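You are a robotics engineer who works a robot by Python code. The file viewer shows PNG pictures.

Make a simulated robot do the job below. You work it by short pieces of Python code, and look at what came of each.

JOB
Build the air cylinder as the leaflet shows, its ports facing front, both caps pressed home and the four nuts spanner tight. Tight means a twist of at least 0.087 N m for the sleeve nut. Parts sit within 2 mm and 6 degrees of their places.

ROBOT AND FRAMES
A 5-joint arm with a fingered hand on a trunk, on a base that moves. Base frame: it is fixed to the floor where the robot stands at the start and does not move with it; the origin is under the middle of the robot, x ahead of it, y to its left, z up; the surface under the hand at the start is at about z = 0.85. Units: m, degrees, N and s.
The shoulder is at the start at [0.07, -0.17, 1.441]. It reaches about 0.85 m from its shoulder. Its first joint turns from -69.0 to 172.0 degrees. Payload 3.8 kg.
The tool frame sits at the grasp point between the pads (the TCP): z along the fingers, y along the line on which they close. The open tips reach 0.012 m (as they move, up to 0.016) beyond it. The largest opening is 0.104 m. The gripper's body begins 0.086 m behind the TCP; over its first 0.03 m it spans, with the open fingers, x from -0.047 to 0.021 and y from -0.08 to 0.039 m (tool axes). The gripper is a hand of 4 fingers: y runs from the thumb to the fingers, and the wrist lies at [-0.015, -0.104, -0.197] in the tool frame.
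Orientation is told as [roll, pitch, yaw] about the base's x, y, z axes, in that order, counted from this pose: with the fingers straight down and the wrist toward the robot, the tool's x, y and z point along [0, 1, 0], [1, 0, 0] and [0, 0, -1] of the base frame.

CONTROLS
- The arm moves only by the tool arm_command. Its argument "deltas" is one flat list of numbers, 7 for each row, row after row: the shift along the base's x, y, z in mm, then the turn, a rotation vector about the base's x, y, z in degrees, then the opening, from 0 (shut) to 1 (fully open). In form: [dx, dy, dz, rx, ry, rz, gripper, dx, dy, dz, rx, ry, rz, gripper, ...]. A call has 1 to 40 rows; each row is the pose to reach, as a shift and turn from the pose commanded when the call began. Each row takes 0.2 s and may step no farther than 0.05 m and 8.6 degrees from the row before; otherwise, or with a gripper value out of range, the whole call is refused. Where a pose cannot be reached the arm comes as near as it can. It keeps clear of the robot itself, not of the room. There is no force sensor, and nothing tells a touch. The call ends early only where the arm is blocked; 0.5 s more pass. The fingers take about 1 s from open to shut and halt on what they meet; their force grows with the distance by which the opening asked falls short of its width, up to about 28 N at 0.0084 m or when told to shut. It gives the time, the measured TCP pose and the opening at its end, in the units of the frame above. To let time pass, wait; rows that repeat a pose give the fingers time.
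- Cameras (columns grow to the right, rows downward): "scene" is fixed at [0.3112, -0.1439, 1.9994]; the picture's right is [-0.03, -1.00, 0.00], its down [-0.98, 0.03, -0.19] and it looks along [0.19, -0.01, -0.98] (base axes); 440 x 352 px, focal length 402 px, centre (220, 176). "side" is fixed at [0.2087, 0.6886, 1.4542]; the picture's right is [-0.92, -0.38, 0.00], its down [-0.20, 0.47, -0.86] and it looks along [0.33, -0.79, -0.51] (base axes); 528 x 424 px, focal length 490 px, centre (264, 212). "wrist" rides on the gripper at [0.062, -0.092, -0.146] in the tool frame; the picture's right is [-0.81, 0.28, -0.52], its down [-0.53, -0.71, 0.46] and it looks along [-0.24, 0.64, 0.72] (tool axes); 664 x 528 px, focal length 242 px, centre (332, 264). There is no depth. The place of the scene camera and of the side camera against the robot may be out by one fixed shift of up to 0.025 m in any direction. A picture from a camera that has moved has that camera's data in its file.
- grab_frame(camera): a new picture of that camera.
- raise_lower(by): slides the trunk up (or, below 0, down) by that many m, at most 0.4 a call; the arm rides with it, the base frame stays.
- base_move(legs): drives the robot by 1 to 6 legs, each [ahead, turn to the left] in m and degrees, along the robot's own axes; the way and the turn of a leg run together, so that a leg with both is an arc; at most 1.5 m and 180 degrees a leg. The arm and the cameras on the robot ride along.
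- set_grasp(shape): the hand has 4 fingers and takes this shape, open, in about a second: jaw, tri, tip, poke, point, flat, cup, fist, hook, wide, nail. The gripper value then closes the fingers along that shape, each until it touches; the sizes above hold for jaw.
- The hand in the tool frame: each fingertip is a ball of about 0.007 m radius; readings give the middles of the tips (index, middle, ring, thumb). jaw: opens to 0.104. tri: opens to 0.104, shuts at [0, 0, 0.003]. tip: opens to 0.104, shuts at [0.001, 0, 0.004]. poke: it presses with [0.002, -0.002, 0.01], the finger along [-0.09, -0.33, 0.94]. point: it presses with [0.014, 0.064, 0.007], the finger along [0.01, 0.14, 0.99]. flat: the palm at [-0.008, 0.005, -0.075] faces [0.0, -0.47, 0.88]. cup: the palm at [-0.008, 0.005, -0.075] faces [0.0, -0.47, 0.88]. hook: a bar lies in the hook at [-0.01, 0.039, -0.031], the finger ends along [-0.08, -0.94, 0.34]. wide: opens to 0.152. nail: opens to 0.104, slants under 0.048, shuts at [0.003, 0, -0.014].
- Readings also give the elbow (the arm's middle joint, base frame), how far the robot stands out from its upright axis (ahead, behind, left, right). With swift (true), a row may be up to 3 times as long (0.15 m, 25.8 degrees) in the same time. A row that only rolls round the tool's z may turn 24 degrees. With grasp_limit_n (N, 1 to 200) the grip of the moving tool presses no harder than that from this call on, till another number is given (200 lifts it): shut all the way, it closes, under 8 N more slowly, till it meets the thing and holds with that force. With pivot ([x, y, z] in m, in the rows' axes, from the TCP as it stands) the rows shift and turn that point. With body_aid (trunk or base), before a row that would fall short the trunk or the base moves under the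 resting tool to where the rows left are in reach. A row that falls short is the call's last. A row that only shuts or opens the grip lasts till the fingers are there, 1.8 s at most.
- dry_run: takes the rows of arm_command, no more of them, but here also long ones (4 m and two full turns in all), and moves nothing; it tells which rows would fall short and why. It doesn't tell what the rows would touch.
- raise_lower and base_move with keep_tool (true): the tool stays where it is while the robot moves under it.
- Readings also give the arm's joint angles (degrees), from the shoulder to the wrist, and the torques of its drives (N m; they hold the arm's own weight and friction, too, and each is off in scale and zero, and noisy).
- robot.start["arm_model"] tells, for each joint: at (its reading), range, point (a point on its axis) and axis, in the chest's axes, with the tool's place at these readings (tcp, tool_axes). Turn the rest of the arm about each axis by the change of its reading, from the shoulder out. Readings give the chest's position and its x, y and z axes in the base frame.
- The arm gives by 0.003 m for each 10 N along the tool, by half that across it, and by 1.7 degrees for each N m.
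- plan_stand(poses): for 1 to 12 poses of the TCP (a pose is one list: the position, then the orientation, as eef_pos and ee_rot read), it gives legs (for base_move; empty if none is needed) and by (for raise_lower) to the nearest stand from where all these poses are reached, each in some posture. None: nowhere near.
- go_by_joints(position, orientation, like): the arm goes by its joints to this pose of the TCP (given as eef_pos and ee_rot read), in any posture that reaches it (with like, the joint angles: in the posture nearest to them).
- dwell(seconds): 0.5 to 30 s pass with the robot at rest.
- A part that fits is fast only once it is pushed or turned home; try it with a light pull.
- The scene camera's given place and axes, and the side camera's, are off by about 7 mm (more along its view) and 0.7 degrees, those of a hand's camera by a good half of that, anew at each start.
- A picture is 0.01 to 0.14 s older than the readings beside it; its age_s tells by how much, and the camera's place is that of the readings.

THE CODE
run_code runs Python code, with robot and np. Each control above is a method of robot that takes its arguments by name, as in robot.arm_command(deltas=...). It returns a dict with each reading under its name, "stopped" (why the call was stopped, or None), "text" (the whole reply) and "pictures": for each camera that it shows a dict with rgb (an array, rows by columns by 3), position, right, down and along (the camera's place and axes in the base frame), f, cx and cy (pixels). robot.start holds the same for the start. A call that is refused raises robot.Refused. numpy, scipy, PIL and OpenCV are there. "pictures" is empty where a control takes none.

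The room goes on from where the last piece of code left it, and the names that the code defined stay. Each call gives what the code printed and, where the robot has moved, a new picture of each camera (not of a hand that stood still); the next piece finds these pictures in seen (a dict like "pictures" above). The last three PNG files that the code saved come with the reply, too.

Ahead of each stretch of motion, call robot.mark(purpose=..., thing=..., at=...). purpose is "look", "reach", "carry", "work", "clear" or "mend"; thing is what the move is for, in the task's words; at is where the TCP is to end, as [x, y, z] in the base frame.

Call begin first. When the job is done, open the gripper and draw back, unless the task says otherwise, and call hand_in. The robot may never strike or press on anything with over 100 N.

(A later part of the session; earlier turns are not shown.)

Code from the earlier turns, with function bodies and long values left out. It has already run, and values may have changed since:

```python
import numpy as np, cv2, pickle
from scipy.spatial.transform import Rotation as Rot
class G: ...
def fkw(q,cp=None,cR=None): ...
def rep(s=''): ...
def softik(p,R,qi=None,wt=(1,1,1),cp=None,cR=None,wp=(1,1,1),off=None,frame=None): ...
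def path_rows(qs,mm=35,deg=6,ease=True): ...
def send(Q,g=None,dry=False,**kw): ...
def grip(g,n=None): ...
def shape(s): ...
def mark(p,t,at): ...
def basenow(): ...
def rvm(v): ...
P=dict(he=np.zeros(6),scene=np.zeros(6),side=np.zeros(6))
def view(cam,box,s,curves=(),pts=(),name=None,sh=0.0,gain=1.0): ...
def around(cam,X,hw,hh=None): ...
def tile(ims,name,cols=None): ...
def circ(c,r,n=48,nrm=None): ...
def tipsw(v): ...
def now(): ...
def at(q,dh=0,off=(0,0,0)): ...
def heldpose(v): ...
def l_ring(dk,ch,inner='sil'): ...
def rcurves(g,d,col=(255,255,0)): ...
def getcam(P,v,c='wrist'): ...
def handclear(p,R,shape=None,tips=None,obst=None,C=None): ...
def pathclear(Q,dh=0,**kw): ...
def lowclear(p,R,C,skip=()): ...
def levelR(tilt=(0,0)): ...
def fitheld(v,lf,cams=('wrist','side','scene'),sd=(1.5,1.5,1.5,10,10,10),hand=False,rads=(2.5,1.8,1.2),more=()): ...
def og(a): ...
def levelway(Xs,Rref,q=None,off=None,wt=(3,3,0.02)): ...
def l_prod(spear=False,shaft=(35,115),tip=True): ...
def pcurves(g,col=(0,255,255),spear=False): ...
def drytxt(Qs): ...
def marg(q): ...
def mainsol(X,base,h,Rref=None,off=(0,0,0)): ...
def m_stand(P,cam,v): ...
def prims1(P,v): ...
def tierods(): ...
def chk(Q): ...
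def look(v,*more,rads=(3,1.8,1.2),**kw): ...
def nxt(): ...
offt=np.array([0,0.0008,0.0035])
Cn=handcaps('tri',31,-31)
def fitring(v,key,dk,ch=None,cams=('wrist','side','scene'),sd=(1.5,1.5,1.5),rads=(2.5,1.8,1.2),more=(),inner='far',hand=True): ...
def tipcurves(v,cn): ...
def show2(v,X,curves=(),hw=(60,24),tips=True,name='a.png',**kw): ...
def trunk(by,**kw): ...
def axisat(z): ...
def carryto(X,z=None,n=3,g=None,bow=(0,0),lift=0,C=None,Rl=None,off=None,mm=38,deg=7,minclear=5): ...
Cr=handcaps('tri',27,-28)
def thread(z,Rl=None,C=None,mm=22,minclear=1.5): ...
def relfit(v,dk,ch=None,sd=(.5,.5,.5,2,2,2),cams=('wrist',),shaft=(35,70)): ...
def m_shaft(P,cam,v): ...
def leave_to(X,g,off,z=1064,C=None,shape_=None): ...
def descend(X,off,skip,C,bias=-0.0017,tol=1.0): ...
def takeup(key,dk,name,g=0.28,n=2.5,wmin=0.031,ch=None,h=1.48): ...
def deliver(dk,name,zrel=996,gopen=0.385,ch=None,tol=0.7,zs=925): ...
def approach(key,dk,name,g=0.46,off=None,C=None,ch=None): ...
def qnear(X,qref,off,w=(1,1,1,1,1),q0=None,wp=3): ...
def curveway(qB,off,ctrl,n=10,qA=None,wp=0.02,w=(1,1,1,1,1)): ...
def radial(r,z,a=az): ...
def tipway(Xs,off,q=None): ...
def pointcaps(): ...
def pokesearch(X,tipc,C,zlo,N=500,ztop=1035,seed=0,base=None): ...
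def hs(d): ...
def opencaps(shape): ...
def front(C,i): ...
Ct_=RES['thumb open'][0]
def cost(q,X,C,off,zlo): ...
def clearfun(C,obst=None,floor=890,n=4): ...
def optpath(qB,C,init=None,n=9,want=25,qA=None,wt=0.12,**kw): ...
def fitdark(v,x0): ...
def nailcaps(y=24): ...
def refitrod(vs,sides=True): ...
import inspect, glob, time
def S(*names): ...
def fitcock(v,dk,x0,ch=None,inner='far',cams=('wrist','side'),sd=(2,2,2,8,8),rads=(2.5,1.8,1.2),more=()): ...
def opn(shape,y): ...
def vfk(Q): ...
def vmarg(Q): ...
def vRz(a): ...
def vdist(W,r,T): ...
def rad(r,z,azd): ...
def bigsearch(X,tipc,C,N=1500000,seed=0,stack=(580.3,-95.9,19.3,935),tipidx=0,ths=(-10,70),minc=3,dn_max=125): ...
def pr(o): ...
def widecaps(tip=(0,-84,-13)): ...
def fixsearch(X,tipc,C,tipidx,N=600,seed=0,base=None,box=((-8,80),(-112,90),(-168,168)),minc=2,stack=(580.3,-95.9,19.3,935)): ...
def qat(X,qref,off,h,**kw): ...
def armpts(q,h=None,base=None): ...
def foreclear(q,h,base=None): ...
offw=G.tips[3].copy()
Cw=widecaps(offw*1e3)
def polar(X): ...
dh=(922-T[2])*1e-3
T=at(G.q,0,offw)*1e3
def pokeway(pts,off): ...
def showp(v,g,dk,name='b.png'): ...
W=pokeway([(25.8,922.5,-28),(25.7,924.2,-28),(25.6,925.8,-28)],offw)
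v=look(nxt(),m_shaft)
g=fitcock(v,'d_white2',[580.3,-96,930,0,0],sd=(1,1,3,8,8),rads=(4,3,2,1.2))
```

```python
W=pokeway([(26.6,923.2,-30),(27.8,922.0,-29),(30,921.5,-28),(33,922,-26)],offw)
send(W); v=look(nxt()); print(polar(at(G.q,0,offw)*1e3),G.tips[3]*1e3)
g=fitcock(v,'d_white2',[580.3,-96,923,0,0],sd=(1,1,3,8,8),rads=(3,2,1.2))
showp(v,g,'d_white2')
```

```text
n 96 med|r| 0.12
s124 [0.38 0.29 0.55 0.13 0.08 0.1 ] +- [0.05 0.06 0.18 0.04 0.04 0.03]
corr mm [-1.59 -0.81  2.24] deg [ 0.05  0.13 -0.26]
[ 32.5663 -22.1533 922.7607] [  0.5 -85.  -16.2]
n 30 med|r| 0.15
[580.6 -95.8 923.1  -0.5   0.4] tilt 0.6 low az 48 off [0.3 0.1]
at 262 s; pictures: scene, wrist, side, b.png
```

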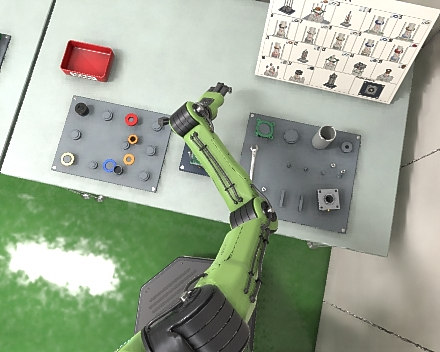

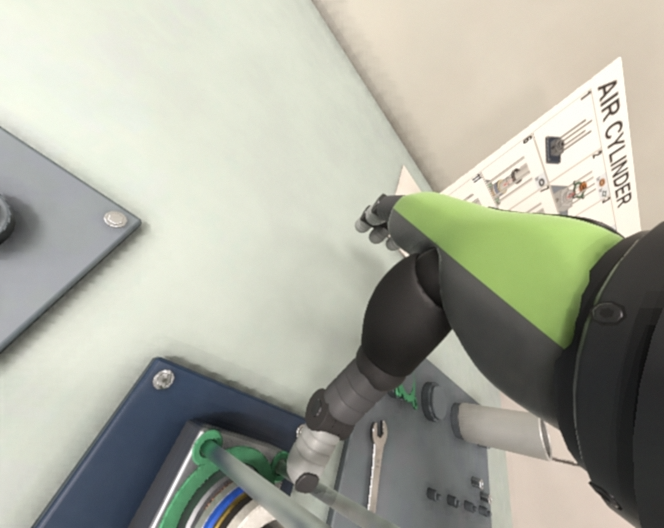

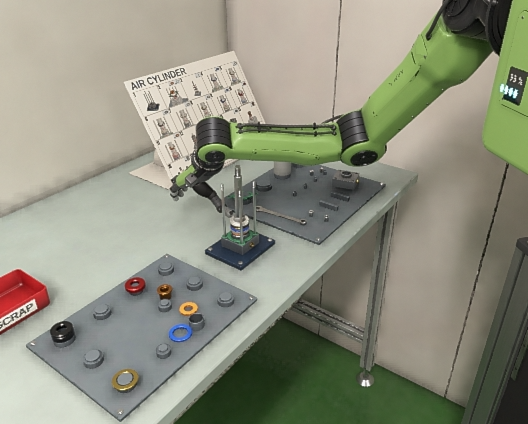

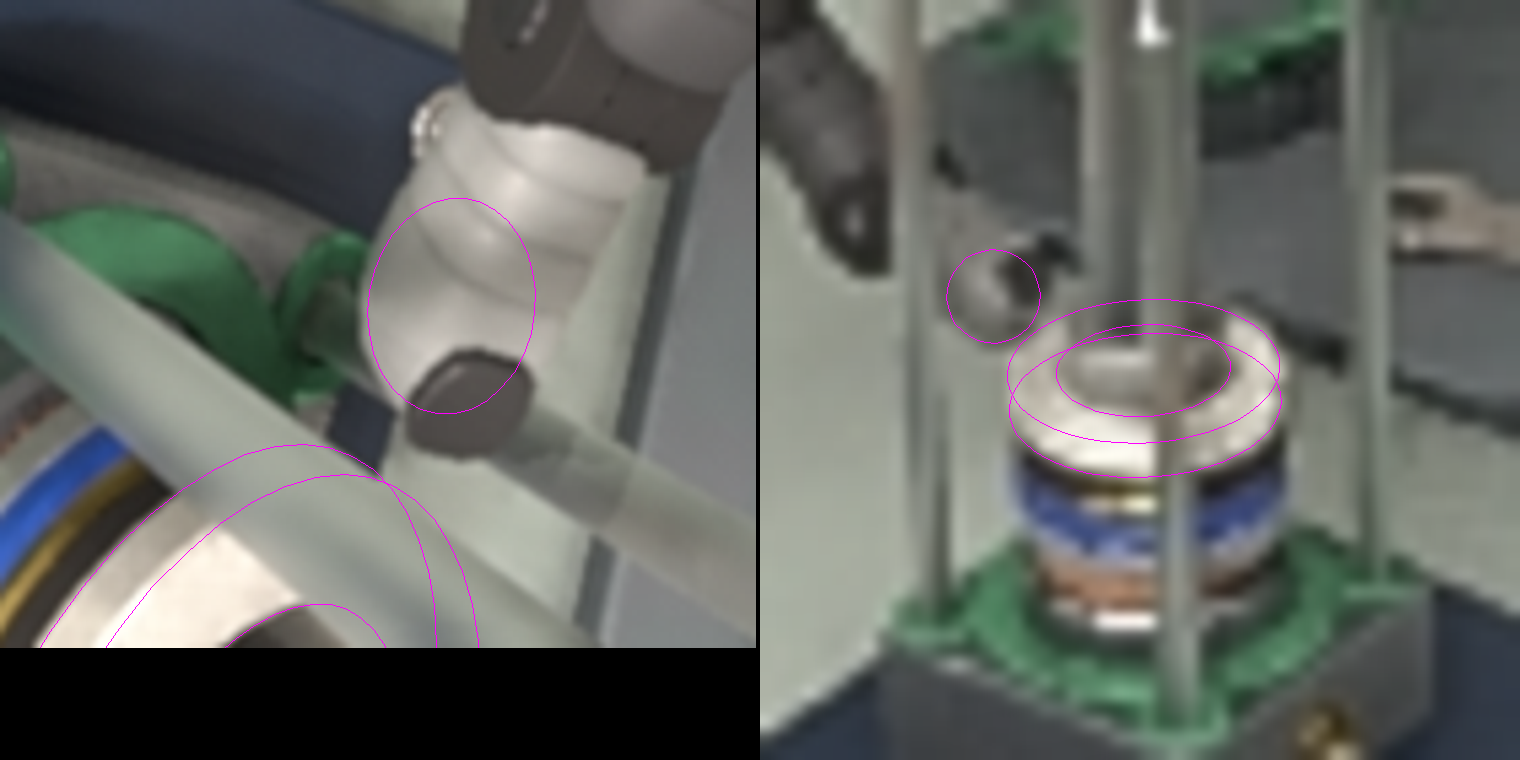

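```python
print(G.left,offt,P['d_brass'],P['c_brassB'])
X0=P['c_brassB']
for z in (1064,1040,1000):
    s=mainsol(np.r_[X0[:2],z],basenow(),1.48,off=offt); print(z,s, None if s is None else marg(s[1]))
for z in (1062,996): 
    s=mainsol(axisat(z),basenow(),1.48,off=offt); print(z,s,marg(s[1]))
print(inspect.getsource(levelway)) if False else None
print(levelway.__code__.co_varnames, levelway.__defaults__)
import subprocess; print(subprocess.run("grep -n -A9 'def levelway' lib*.py | tail -30",shell=True,capture_output=True,text=True).stdout)
```

```text
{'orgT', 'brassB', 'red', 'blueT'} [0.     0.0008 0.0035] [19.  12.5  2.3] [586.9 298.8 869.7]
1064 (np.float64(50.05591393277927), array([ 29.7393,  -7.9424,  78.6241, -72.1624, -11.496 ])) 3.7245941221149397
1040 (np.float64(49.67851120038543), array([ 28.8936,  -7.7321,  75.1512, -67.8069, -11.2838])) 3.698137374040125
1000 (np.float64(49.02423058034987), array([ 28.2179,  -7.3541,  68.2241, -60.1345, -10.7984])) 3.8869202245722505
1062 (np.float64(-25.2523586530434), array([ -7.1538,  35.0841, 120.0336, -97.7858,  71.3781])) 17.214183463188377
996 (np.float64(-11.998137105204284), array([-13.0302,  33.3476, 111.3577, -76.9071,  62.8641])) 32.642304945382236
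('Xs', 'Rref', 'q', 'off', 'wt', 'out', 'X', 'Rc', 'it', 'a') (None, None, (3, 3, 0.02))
at 262 s; pictures: none, as the robot has not moved
```

```python
mark('clear','white ring',now()[0]+[0,0,1.48-G.hc]); trunk(1.48-G.hc)
mark('reach','brass ring',X0*1e-3+[0,0,0.0035]); shape('tri')
qB=mainsol(np.r_[X0[:2],1030]-G.dp*1e3,basenow(),1.48,off=offt)[1]
W=optpath(qB,Ct_,want=25,n=7); Q=path_rows(W,mm=38,deg=7); print(len(Q),min(marg(q) for q in Q)); hc_,ac_=pathclear(Q,C=Ct_)
print((np.array([at(q,0,offt) for q in Q])*1e3).round(0)[::2])
if hc_>5 and ac_>10 and chk(Q):
    send(Q,0.46); v=look(nxt()); rep(); print(G.tips*1e3)
    G.skip=('brassB',); fitring(v,'c_brassB','d_brass',None,cams=('wrist','side')); show2(v,X0,rcurves(P['c_brassB'],P['d_brass'],(0,255,255)),tips=False)
    print(at(G.q,0,offt)*1e3)
```

```text
14 3.8738717885516425
hand (23.9, 0, 0) low 1004.6 arm (89, 'wrist', 'cage')
[[ 687. -122. 1026.]
 [ 682.  -56. 1026.]
 [ 670.   15. 1024.]
 [ 655.   85. 1022.]
 [ 636.  154. 1022.]
 [ 615.  223. 1024.]
 [ 592.  285. 1029.]]
n 218 med|r| 0.19
s125 [ 0.24 -0.49 -0.48 -0.08 -0.07 -0.03] +- [0.21 0.24 0.23 0.07 0.07 0.04]
corr mm [ 0.79 -3.04  0.86] deg [-0.11 -0.16 -0.06]
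 t267.9 p [0.588  0.2953 1.0318] rpy [ 0.   0.  49.4] w0.0496 h1.4800 base [ 0.0287 -0.0272 37.    ] | meas-model mm [ 0.  -3.6  0.6] deg [0. 0. 0.]
[[  9.8  31.8   4.1]
 [ -8.7  30.9   3.8]
 [-25.5  -6.4 -55.6]
 [  0.4 -32.7   2.5]]
n 82 med|r| 0.24
c_brassB [586.75 298.32 870.48] +- [0.17 0.12 0.31]
[ 589.2854  296.4436 1028.5503]
at 268 s; pictures: scene, wrist, side, a.png
```

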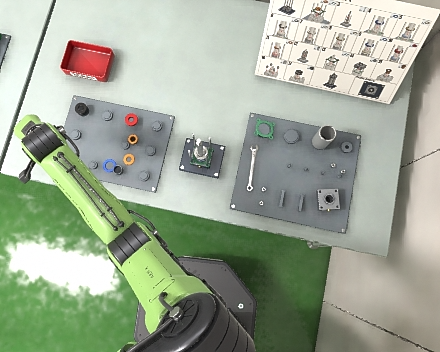

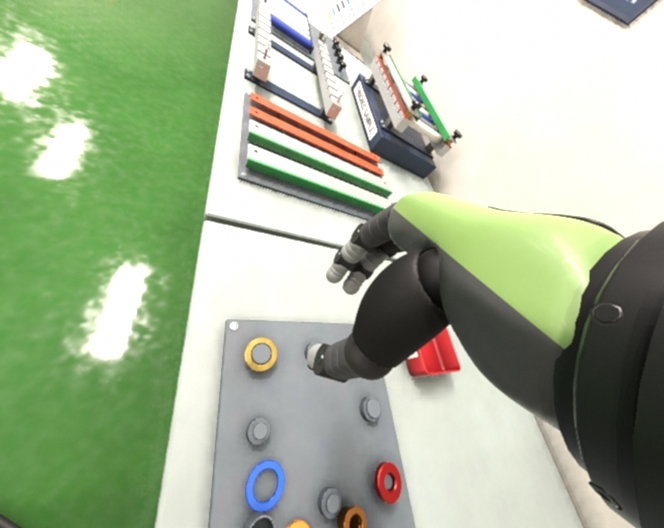

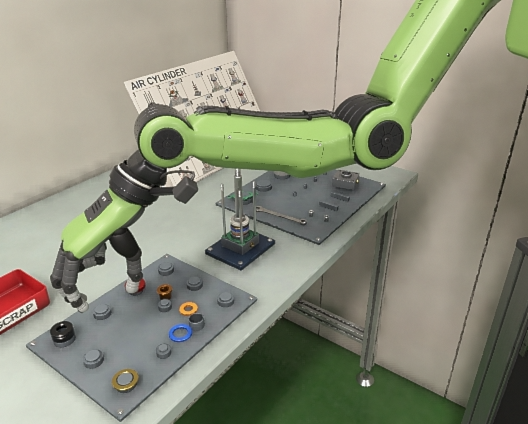

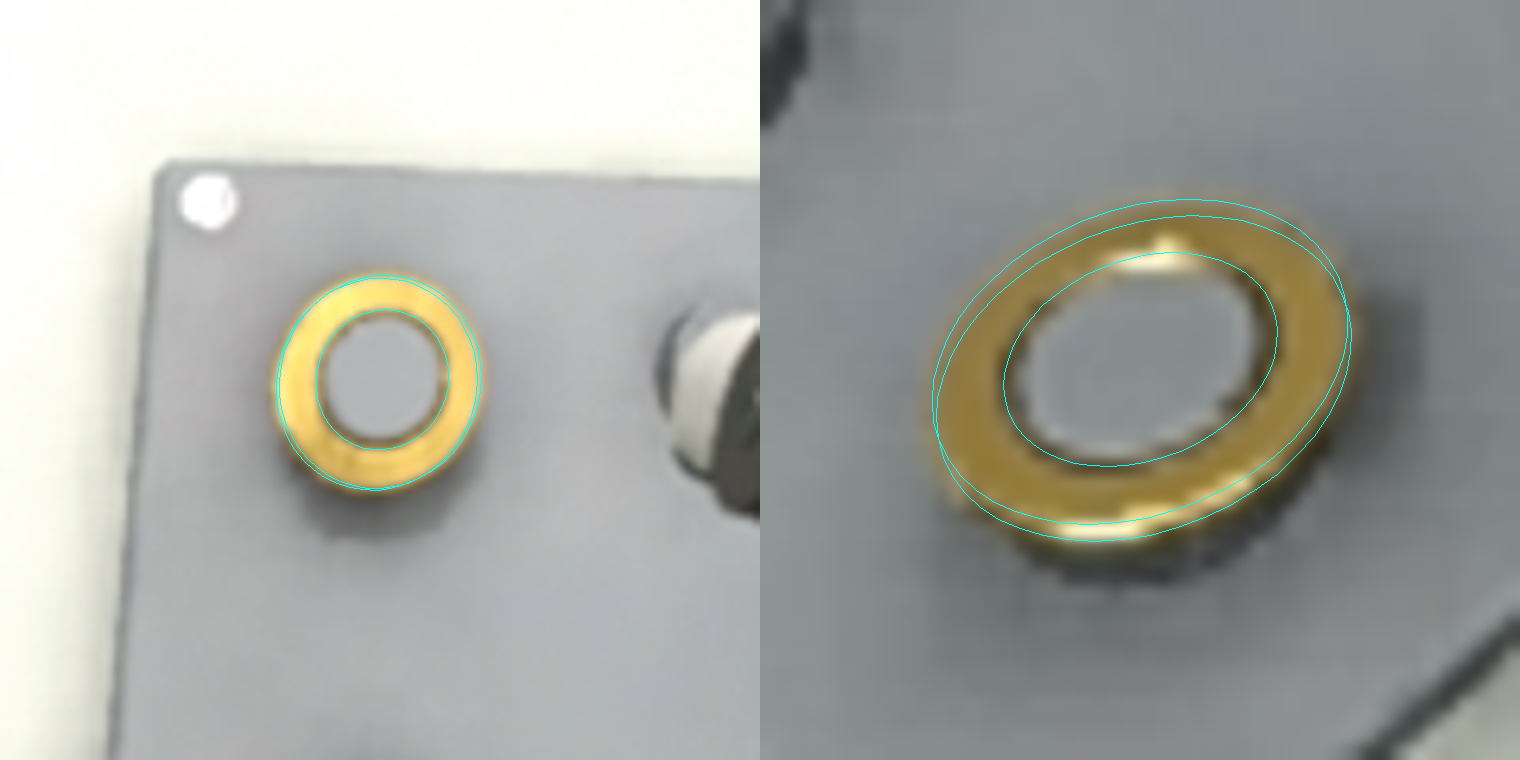

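```python
X0=np.array([586.8,298.5,869.9]); P['c_brassB']=X0.copy()
if descend(X0,offt,('brassB',),Cn):
    v=look(nxt()); fitring(v,'c_brassB','d_brass',None,cams=('wrist','side')); e=(now()[0]+now()[1]@offt)*1e3-P['c_brassB']; print('tips - ring',e.round(2),tipsw(v)[:,2]*1e3)
    show2(v,X0,rcurves(P['c_brassB'],P['d_brass'],(0,255,255)))
```

```text
nudge: turn [0.   0.   0.18] dz -0.0 miss [ 0.01 -0.01]
[(3.1, 'ltray', 3), (10.6, 'table', 3)] (110, 'wrist', 'table') ((245.4, 1, 16), 862.6)
n 64 med|r| 0.12
s126 [ 0.56 -0.42  0.54  0.02  0.08 -0.12] +- [0.11 0.1  0.19 0.07 0.07 0.05]
corr mm [ 0.64 -2.65  3.25] deg [ 0.13 -0.08 -0.13]
n 71 med|r| 0.27
c_brassB [587.31 298.19 870.33] +- [0.19 0.11 0.25]
tips - ring [-0.66  0.72  0.26] [869.8995 870.3267 928.9768 870.1166]
at 271 s; pictures: scene, wrist, side, a.png
```

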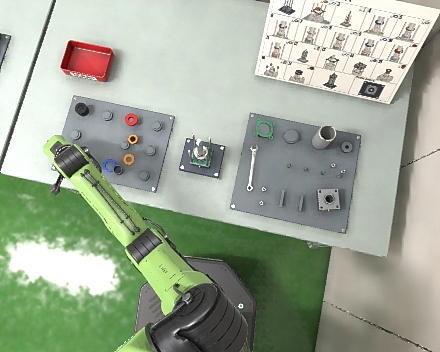

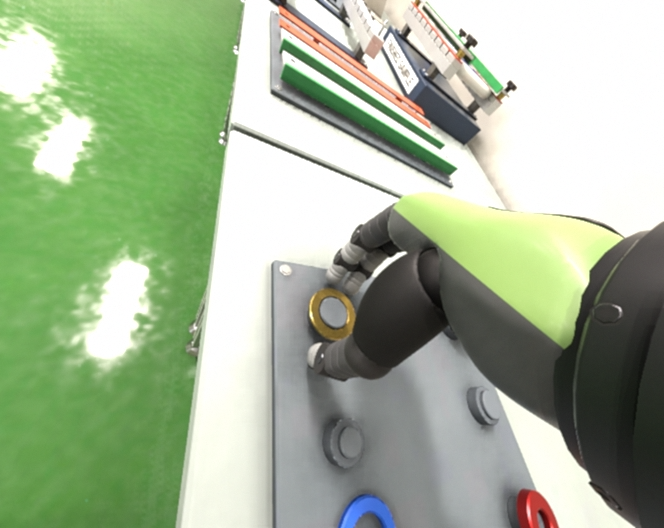

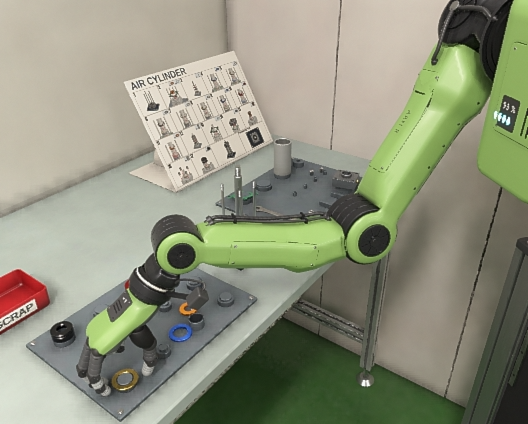

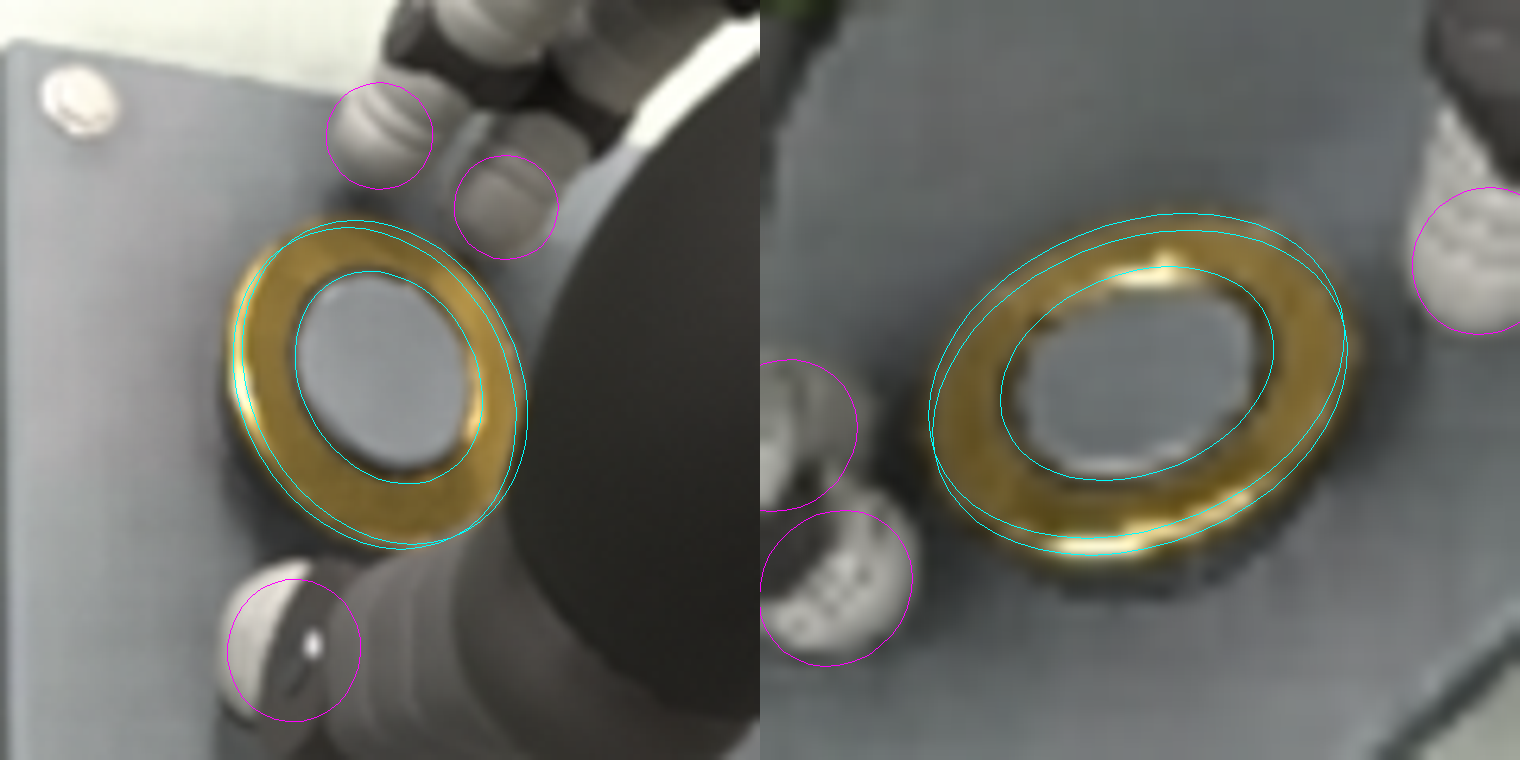

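```python
ok=takeup('brassB','d_brass','brass ring'); print(ok)
```

```text
[  9.3  23.6   4.2  -7.6  24.4   4.1   0.4 -25.1   2.5] 0.035
n 62 med|r| 0.11
s127 [ 0.89 -0.53 -0.18  0.05  0.07 -0.09] +- [0.11 0.1  0.19 0.07 0.07 0.05]
corr mm [ 0.61 -2.66  2.22] deg [ 0.08  0.   -0.14]
n 74 med|r| 0.22
t5 [586.36 297.99 871.2    2.39   2.1 ] +- [0.2  0.11 0.26 0.76 0.53]
[  9.3  23.6   4.2  -9.   23.3   4.5   0.7 -26.1   3.2] 0.0324
n 175 med|r| 0.16
s128 [ 0.11 -1.06 -0.42 -0.11 -0.06 -0.08] +- [0.23 0.25 0.25 0.07 0.07 0.05]
corr mm [ 0.53 -2.78  0.62] deg [-0.02 -0.09 -0.09]
n 69 med|r| 0.18
ih [ 0.14 -1.2   2.74 -0.24 -3.   -0.75] +- [0.16 0.14 0.21 0.71 0.63 4.92] pose [ 585.1  297.3 1029.1    0.8    0.5   -0.4]
True
at 275 s; pictures: scene, wrist, side, b.png, a.png
```

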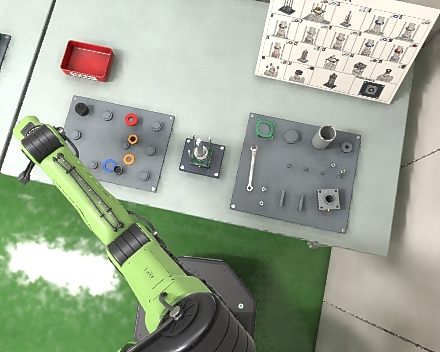

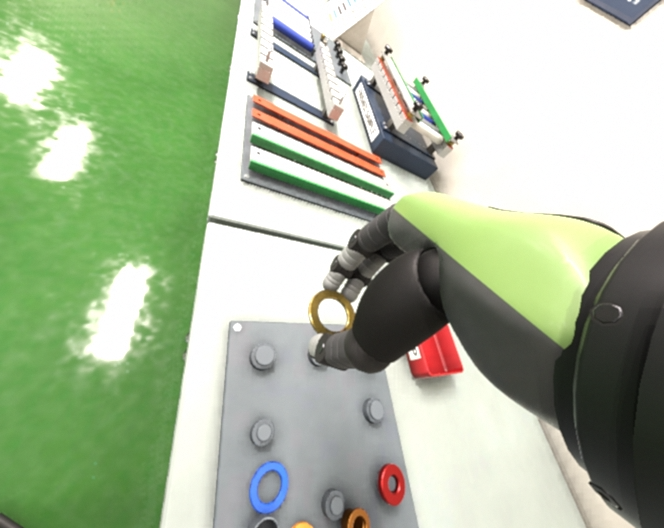

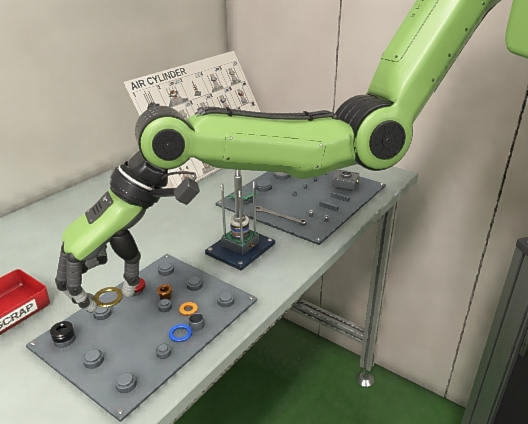

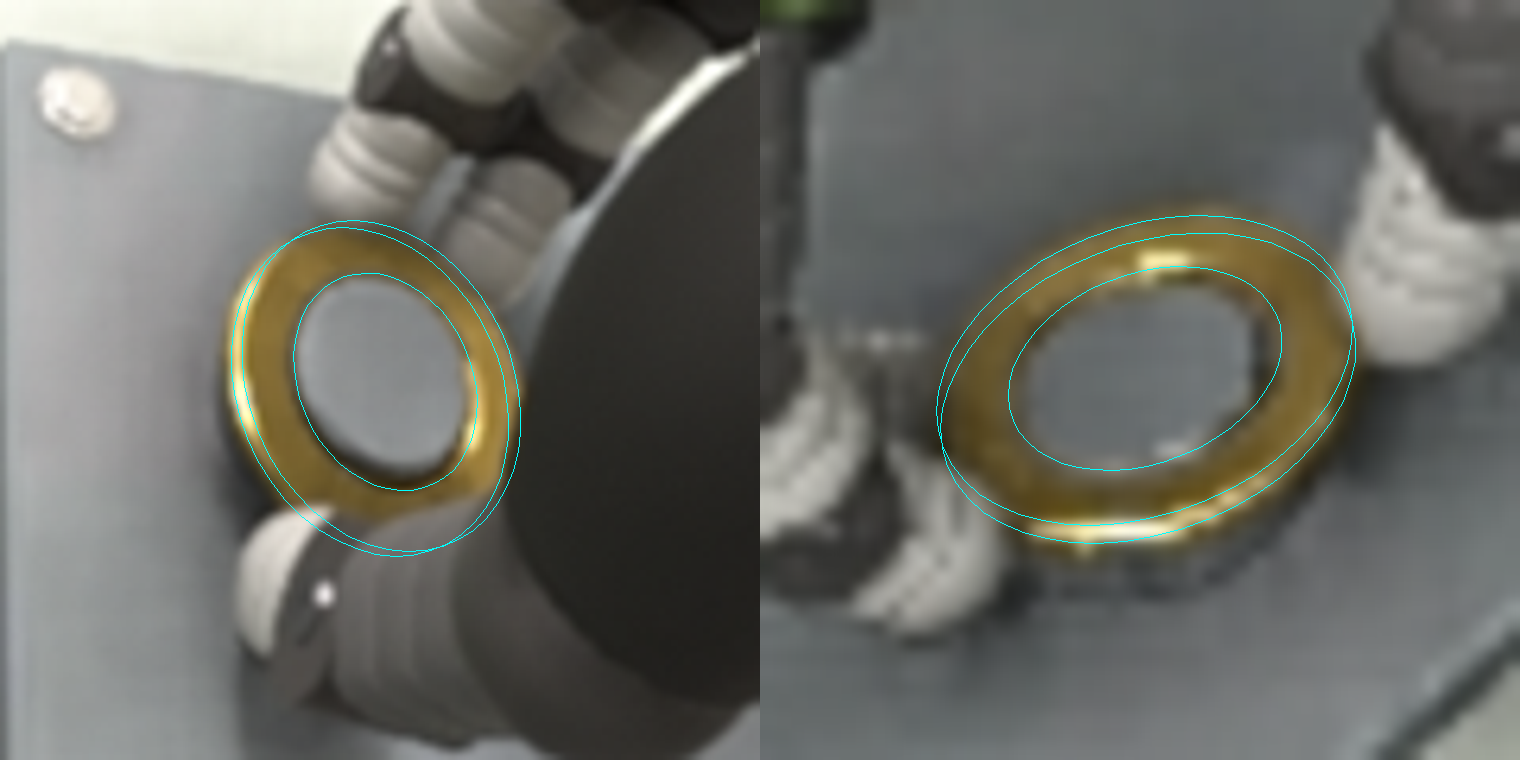

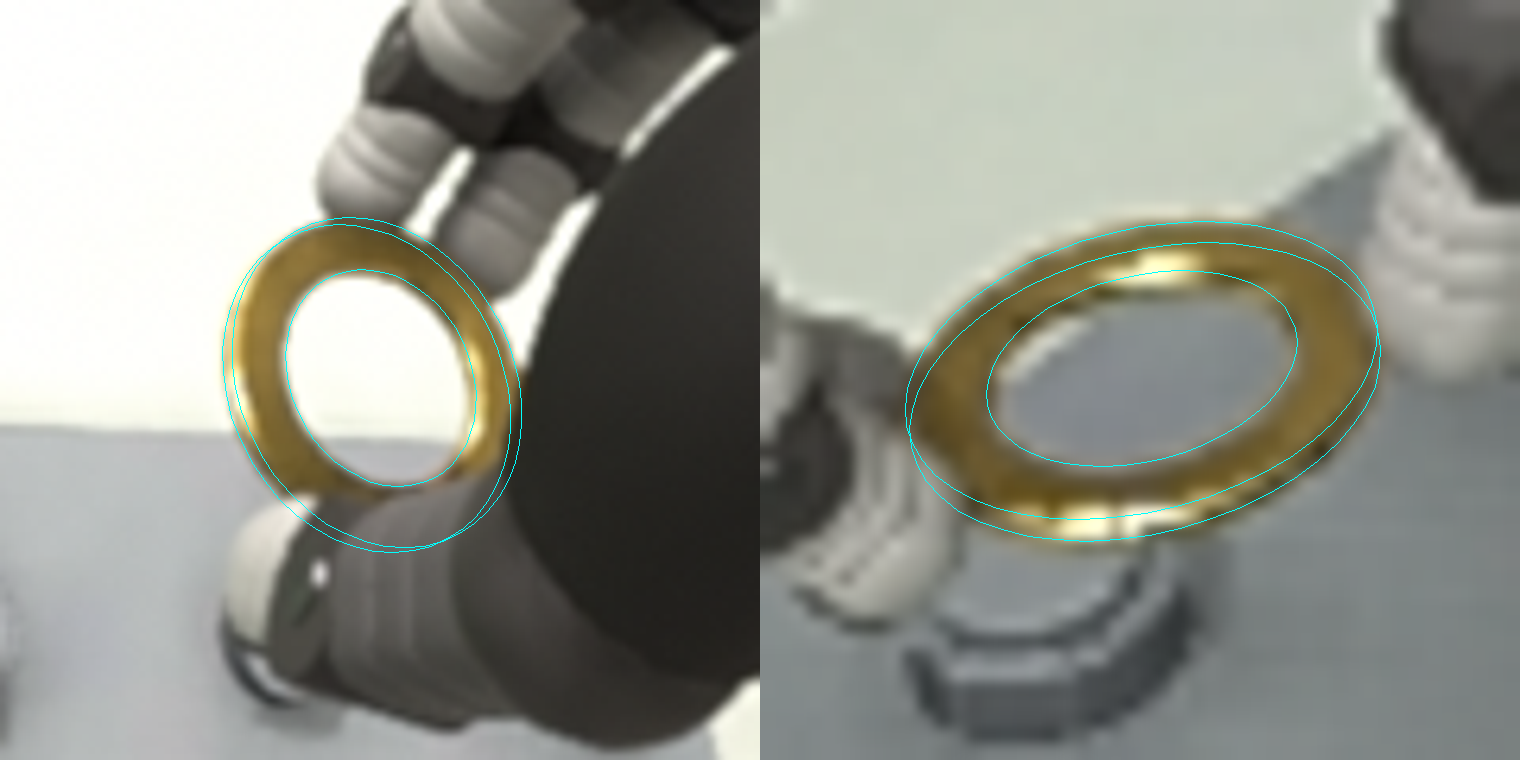

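```python
mark('carry','brass ring',[0.58,-0.096,0.999]); G.dp=np.array([-0.5,-1.3,-0.2])*1e-3; G.dR=rvm(np.array([0.2,0.03,-0.13]))
if carryto(axisat(1062),n=6,lift=14):
    v=look(nxt()); fitheld(v,l_ring('d_brass',None,'far'),cams=('wrist','side'),sd=(.7,.7,.7,3,3,3),more=[(G.vup,'wrist'),(G.vup,'side')]); hp=heldpose(v)
    refitrod([v]); print(hp[:2]-axisat(hp[2])[:2])
    show2(v,hp-[0,0,15,0,0,0],rcurves(hp,P['d_brass'],(0,255,255))+[(circ(axisat(1046.3)*1e-3,0.0058),(255,0,0))],tips=False,hw=(70,30),name='b.png')
```

```text
hand (13.9, 5, 3) low 1023.7 arm (120, 'wrist', 'cage')
miss 0.01 marg 4
n 325 med|r| 0.16
s129 [-0.19  0.17 -0.23 -0.   -0.19  0.28] +- [0.16 0.14 0.13 0.03 0.04 0.01]
corr mm [-1.08 -1.55  1.89] deg [ 0.06 -0.28 -0.11]
n 142 med|r| 0.29
ih [-0.19 -1.16  2.92  0.21 -3.17 -1.38] +- [0.12 0.12 0.17 0.46 0.49 2.99] pose [ 579.4  -96.4 1063.9  -75.    -0.1    0.2]
n 73 med|r| 0.23
rod [580.35 -95.92 907.27  -0.03  -0.12] at 1040 [ 580.08  -95.84 1040.  ] at 933 [580.3 -95.9 933. ]
[-0.6755 -0.5564]
at 278 s; pictures: scene, wrist, side, b.png
```

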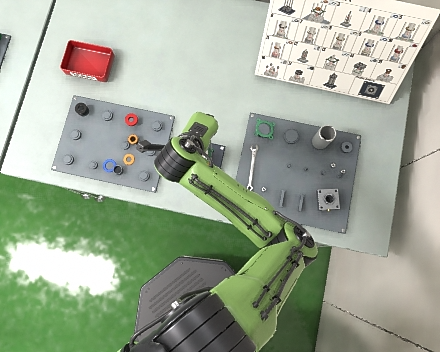

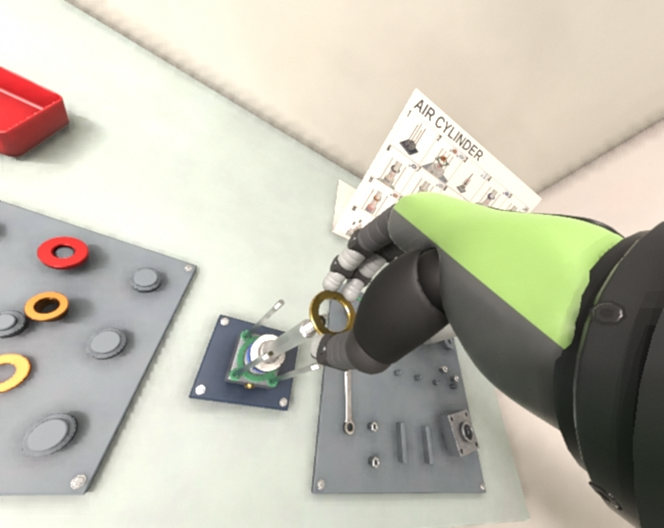

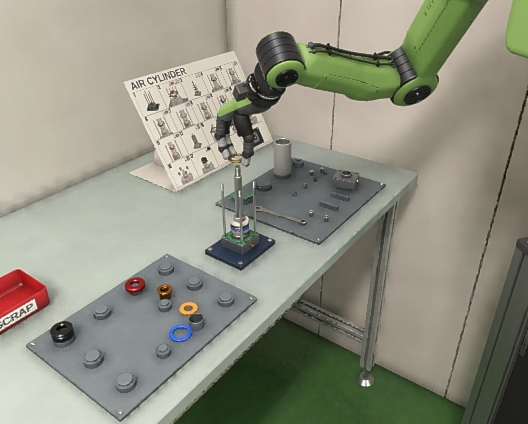

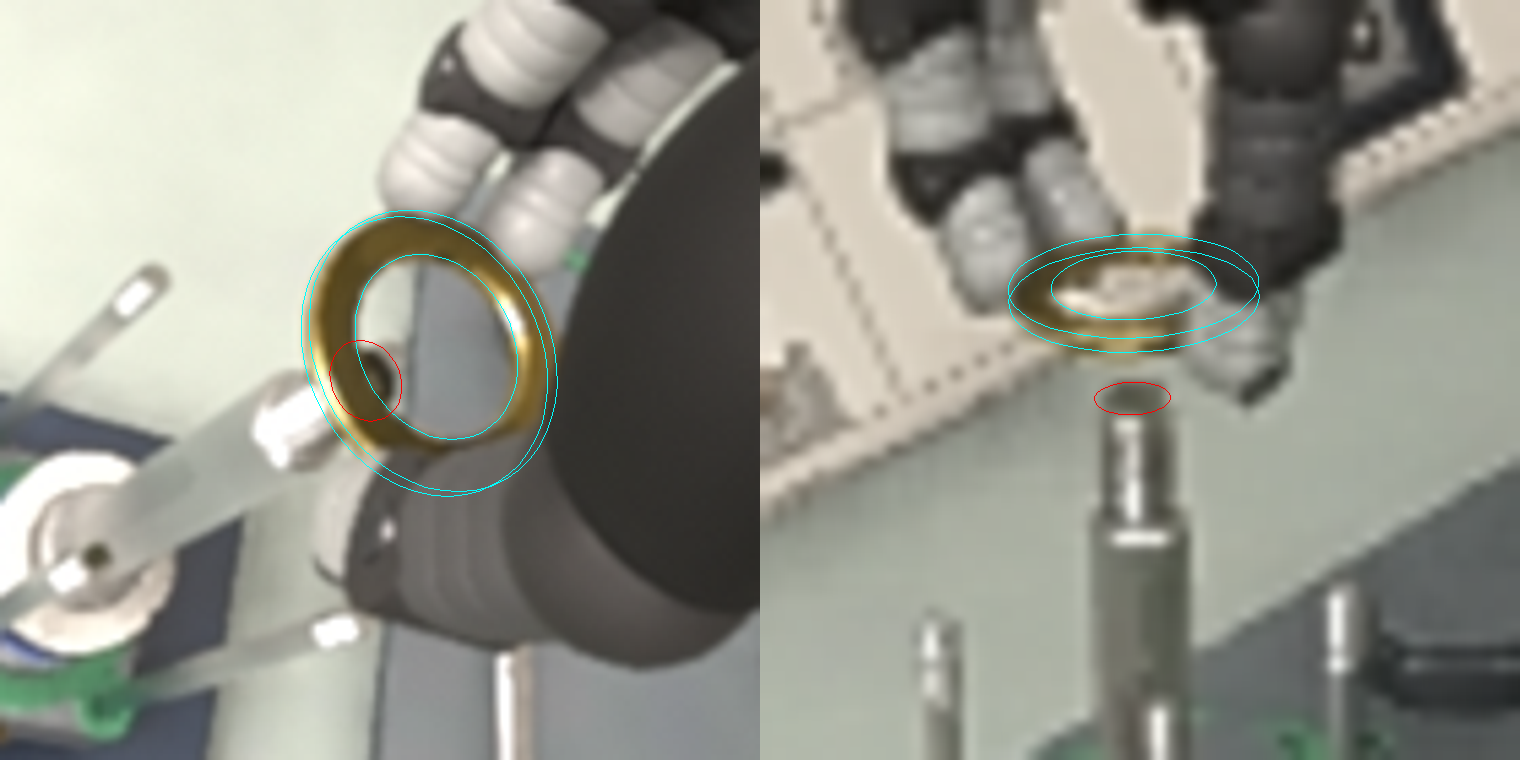

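```python
G.dp=G.dp+np.array([0.85,-0.85,0.2])*1e-3
if thread(996,C=Cr):
    v=look(nxt(),m_shaft); hp,d=relfit(v,'d_brass',None,sd=(.3,.3,.3,1,1,1))
    show2(v,hp,rcurves(hp,P['d_brass'],(0,255,255))+[(circ(axisat(hp[2])*1e-3,0.00785),(255,0,0))],tips=False,hw=(70,30),name='b.png')
```

```text
hand (4.3, 0, 0) low 988.0 arm (53, 'wrist', 'cage')
[580.2 -95.9 996.    0.  -12.8]
n 283 med|r| 0.16
s130 [ 0.2  -0.3  -0.07  0.01 -0.07 -0.01] +- [0.12 0.09 0.1  0.03 0.05 0.03]
corr mm [-0.64 -2.25  1.72] deg [-0.04  0.   -0.27]
n 24 med|r| 0.24
ih [-0.56 -1.13  2.88  0.86 -2.93 -1.4 ] +- [0.14 0.18 0.25 0.71 0.89 1.  ] pose [579.7 -96.1 995.7 -61.    0.3   0.9]
off axis [-0.47 -0.2 ]
at 279 s; pictures: scene, wrist, side, b.png
```

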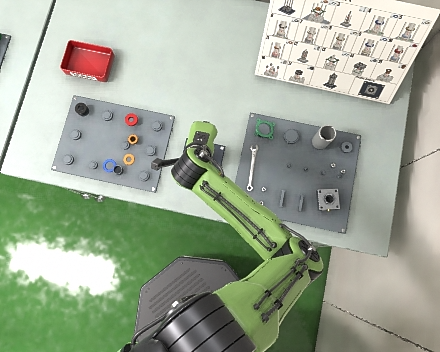

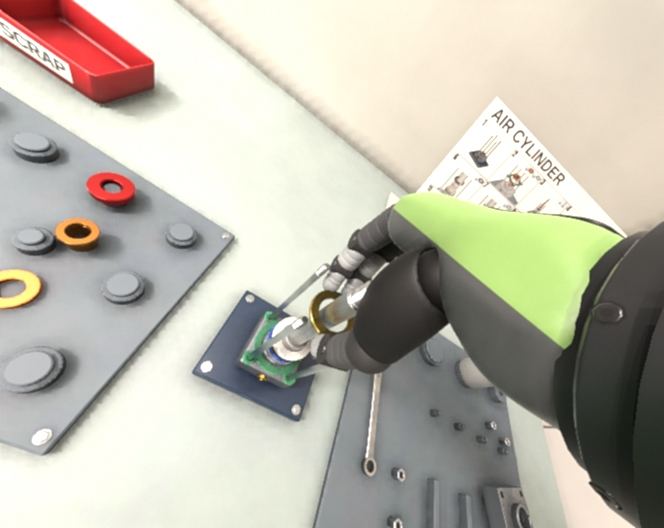

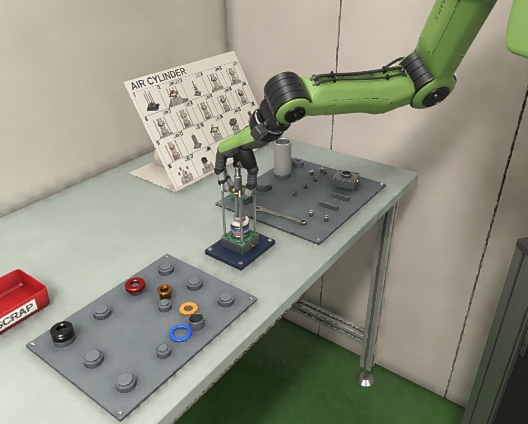

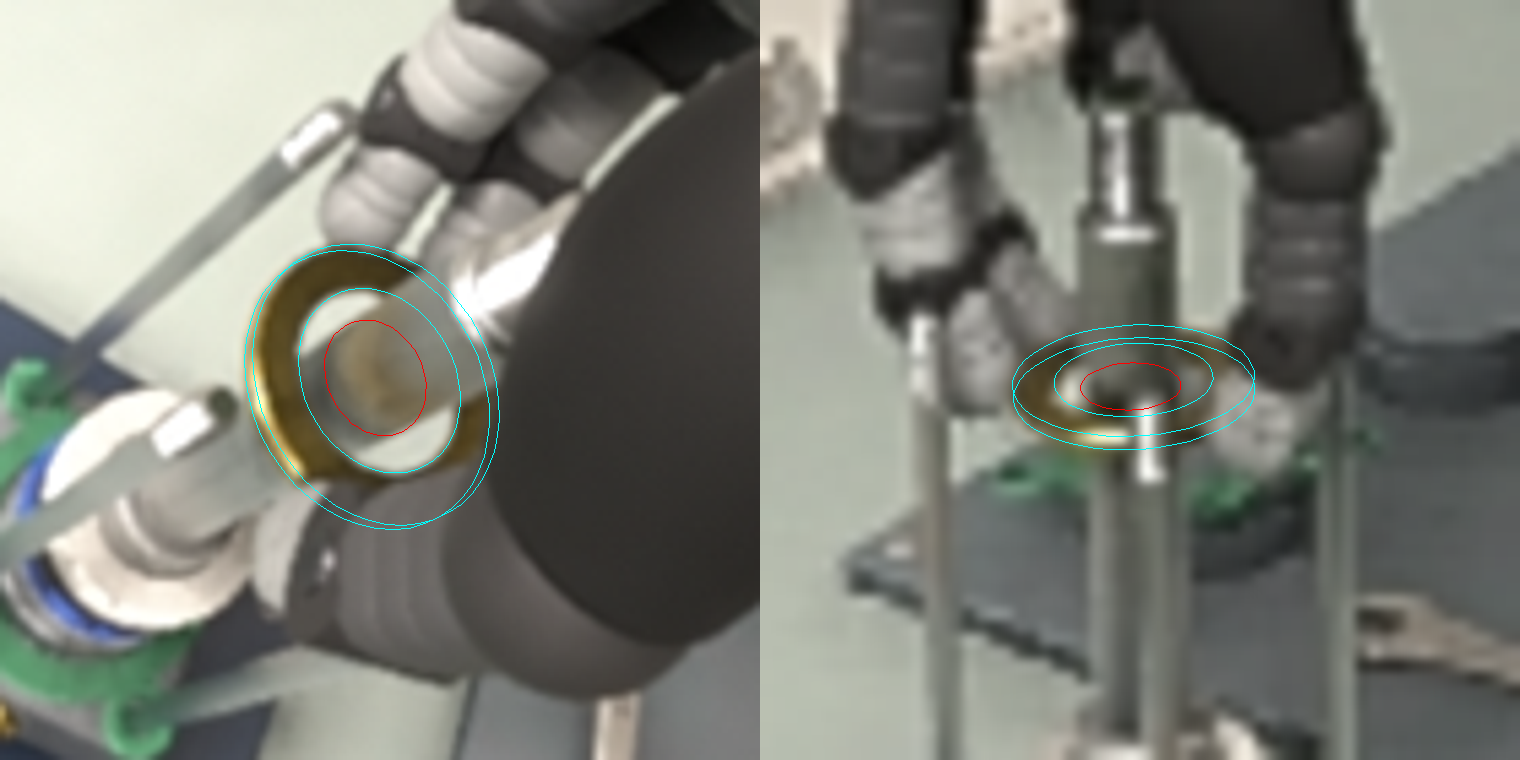

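```python
AX=np.array([580.28,-95.9]); W=levelway([np.r_[AX,994]],levelR()); print(pathclear(W,C=Cr),W[0]-G.q)
send(W); v=look(nxt(),m_shaft); hp,d=relfit(v,'d_brass',None,sd=(.15,.15,.2,.7,.7,.7)); print(hp[:2]-AX)
show2(v,hp,rcurves(hp,P['d_brass'],(0,255,255))+[(circ(axisat(hp[2])*1e-3,0.00785),(255,0,0))],tips=False,hw=(70,30),name='b.png')
if np.linalg.norm(hp[:2]-AX)<0.35:
    mark('clear','brass ring',now()[0]); grip(0.385); v=look(nxt(),m_shaft); show2(v,axisat(925),(),tips=False,hw=(45,22),sh=0.5)
```

```text
hand (2.6, 0, 0) low 986.2 arm (51, 'wrist', 'cage')
(2.6, 51) [-0.967   0.3957 -0.0129  2.6812 -1.6187]
n 305 med|r| 0.18
s131 [ 0.87 -1.21 -0.3   0.01 -0.06 -0.04] +- [0.12 0.08 0.1  0.02 0.04 0.02]
corr mm [-1.01 -2.96  1.67] deg [ 0.06 -0.11 -0.27]
n 25 med|r| 0.19
ih [-0.58 -1.11  2.9   1.1  -2.85 -1.4 ] +- [0.1  0.11 0.17 0.57 0.64 0.7 ] pose [579.9 -96.6 993.9 -58.2   0.2   0.1]
off axis [-0.25 -0.76]
[-0.3536 -0.7247]
at 280 s; pictures: scene, wrist, side, b.png
```

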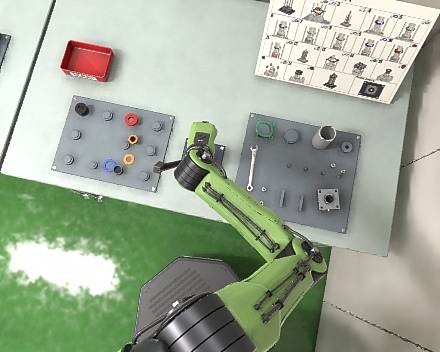

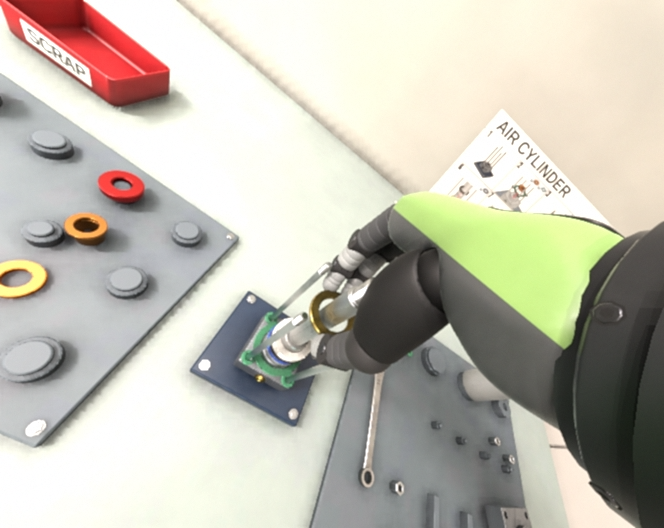

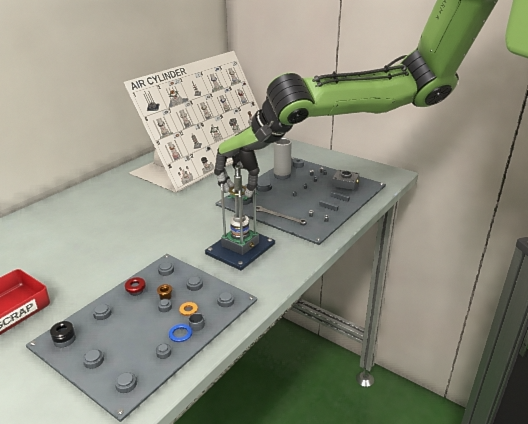

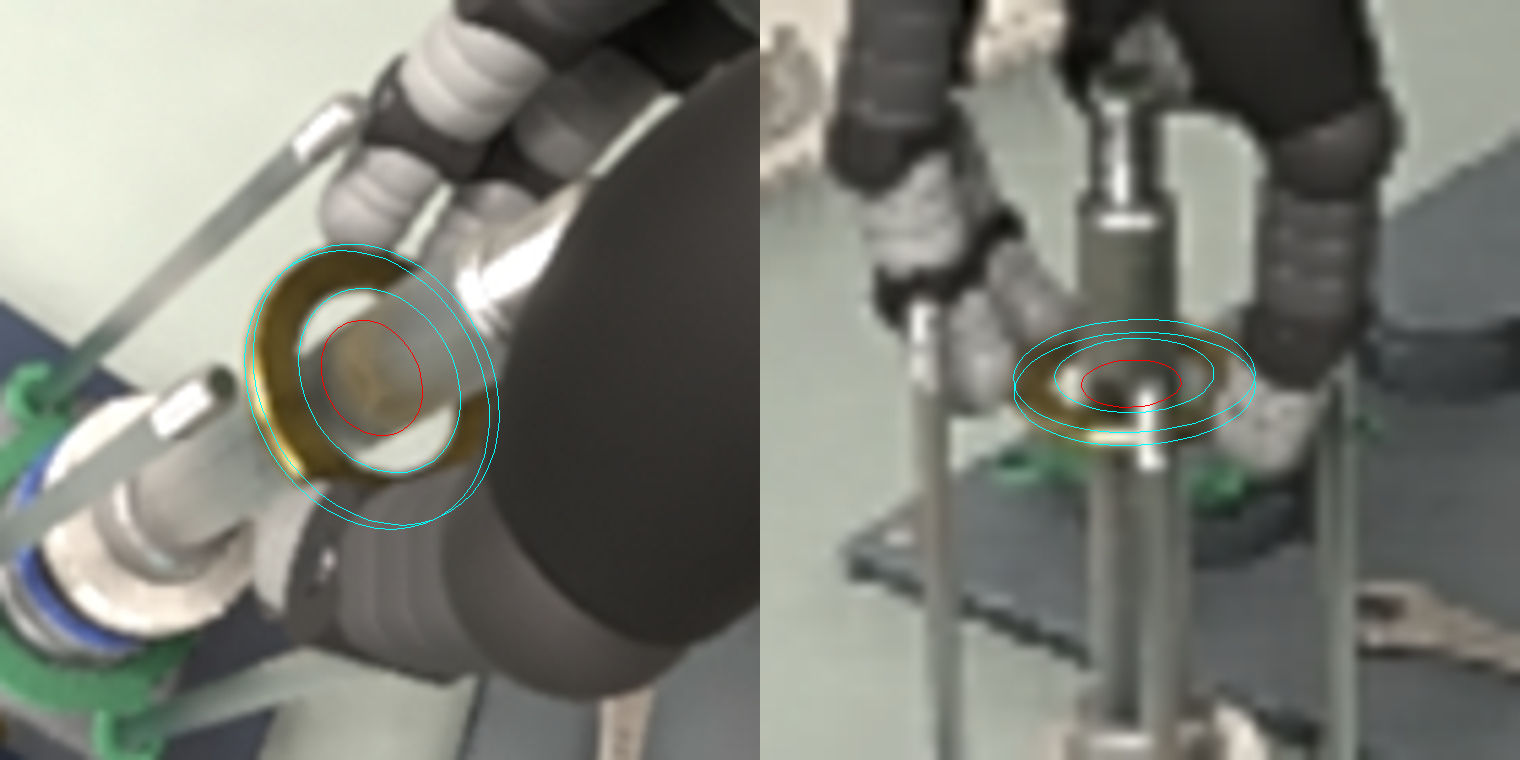

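```python
lib42=r'''
from scipy.optimize import lsq_linear
_sendA=globals().get('_sendA',send)
def send(Q,g=None,dry=False,**kw):
    q0=G.q.copy(); r=_sendA(Q,g,dry,**kw)
    if not dry:
        for q in Q:
            G.lag=np.clip(G.lag+(np.array(q)-q0),-0.1,0.1); q0=np.array(q)
    return r
def jac(off,q=None):
    q=G.q if q is None else q; J=np.zeros((6,5)); R0=fkw(q)[1]
    for j in range(5):
        d=np.zeros(5); d[j]=0.01; J[:3,j]=(at(q+d,0,off)-at(q,0,off))*1e5; J[3:,j]=np.degrees(Rot.from_matrix(fkw(q+d)[1]@R0.T).as_rotvec())*100
    return J
def trimq(dX,off=None,w=(10,10,0.5,2,2,0.5),dR=(0,0,0)):
    """small shift using only joints that go on in their last direction"""
    off=G.ho if off is None else off; J=jac(off); w=np.array(w,float)
    lo=np.where(G.lag<-0.08,-3,-1e-9); hi=np.where(G.lag>0.08,3,1e-9)
    s=lsq_linear(np.r_[J*w[:,None],0.2*np.eye(5)],np.r_[np.r_[dX,dR]*w,np.zeros(5)],bounds=(lo,hi)); print('trim dq',s.x.round(2),'gives',(J@s.x).round(2)); return G.q+s.x
'''
open('lib42.py','w').write(lib42); exec(lib42)
G.lag=np.array([-.1,.1,-.1,.1,-.1])
q=trimq([0.35,0.72,0]); print(jac(G.ho).round(2))
```

```text
trim dq [-0.05 -0.    0.    0.36 -0.21] gives [ 0.35  0.72  0.06  0.06 -0.15  0.36]
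[[ 6.81  4.87  0.29  2.1   0.31]
 [ 5.11 -5.08  5.01  3.08  0.62]
 [ 5.75  3.62  5.28  1.06  0.15]
 [ 0.6  -0.78  0.6   0.6   0.6 ]
 [-0.8  -0.58 -0.6  -0.6  -0.1 ]
 [ 0.    0.23  0.53  0.53 -0.79]]
at 280 s; pictures: none, as the robot has not moved
```

```python
send([q]); v=look(nxt(),m_shaft); hp,d=relfit(v,'d_brass',None,sd=(.15,.15,.2,.7,.7,.7)); print(hp[:2]-AX)
show2(v,hp,rcurves(hp,P['d_brass'],(0,255,255))+[(circ(axisat(hp[2])*1e-3,0.00785),(255,0,0))],tips=False,hw=(70,30),name='b.png')
if np.linalg.norm(hp[:2]-AX)<0.4:
    mark('clear','brass ring',now()[0]); grip(0.385); v=look(nxt(),m_shaft); show2(v,axisat(925),(),tips=False,hw=(45,22),sh=0.5)
```

```text
n 307 med|r| 0.17
s132 [-0.23 -0.35 -0.1   0.07 -0.01 -0.09] +- [0.12 0.09 0.1  0.02 0.05 0.02]
corr mm [-0.92 -2.74  2.04] deg [-0.07  0.01 -0.27]
n 24 med|r| 0.23
ih [-0.6  -1.1   2.92  1.2  -2.79 -1.4 ] +- [0.1  0.11 0.17 0.57 0.65 0.7 ] pose [580.4 -95.7 994.3 -57.8   0.2   0.2]
off axis [0.19 0.15]
[0.0854 0.1876]
n 305 med|r| 0.16
s133 [-0.14 -0.29  0.17  0.01 -0.01 -0.03] +- [0.11 0.09 0.1  0.02 0.04 0.02]
corr mm [-0.77 -2.67  2.08] deg [-0.07  0.01 -0.2 ]
at 282 s; pictures: scene, wrist, side, b.png, a.png
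```

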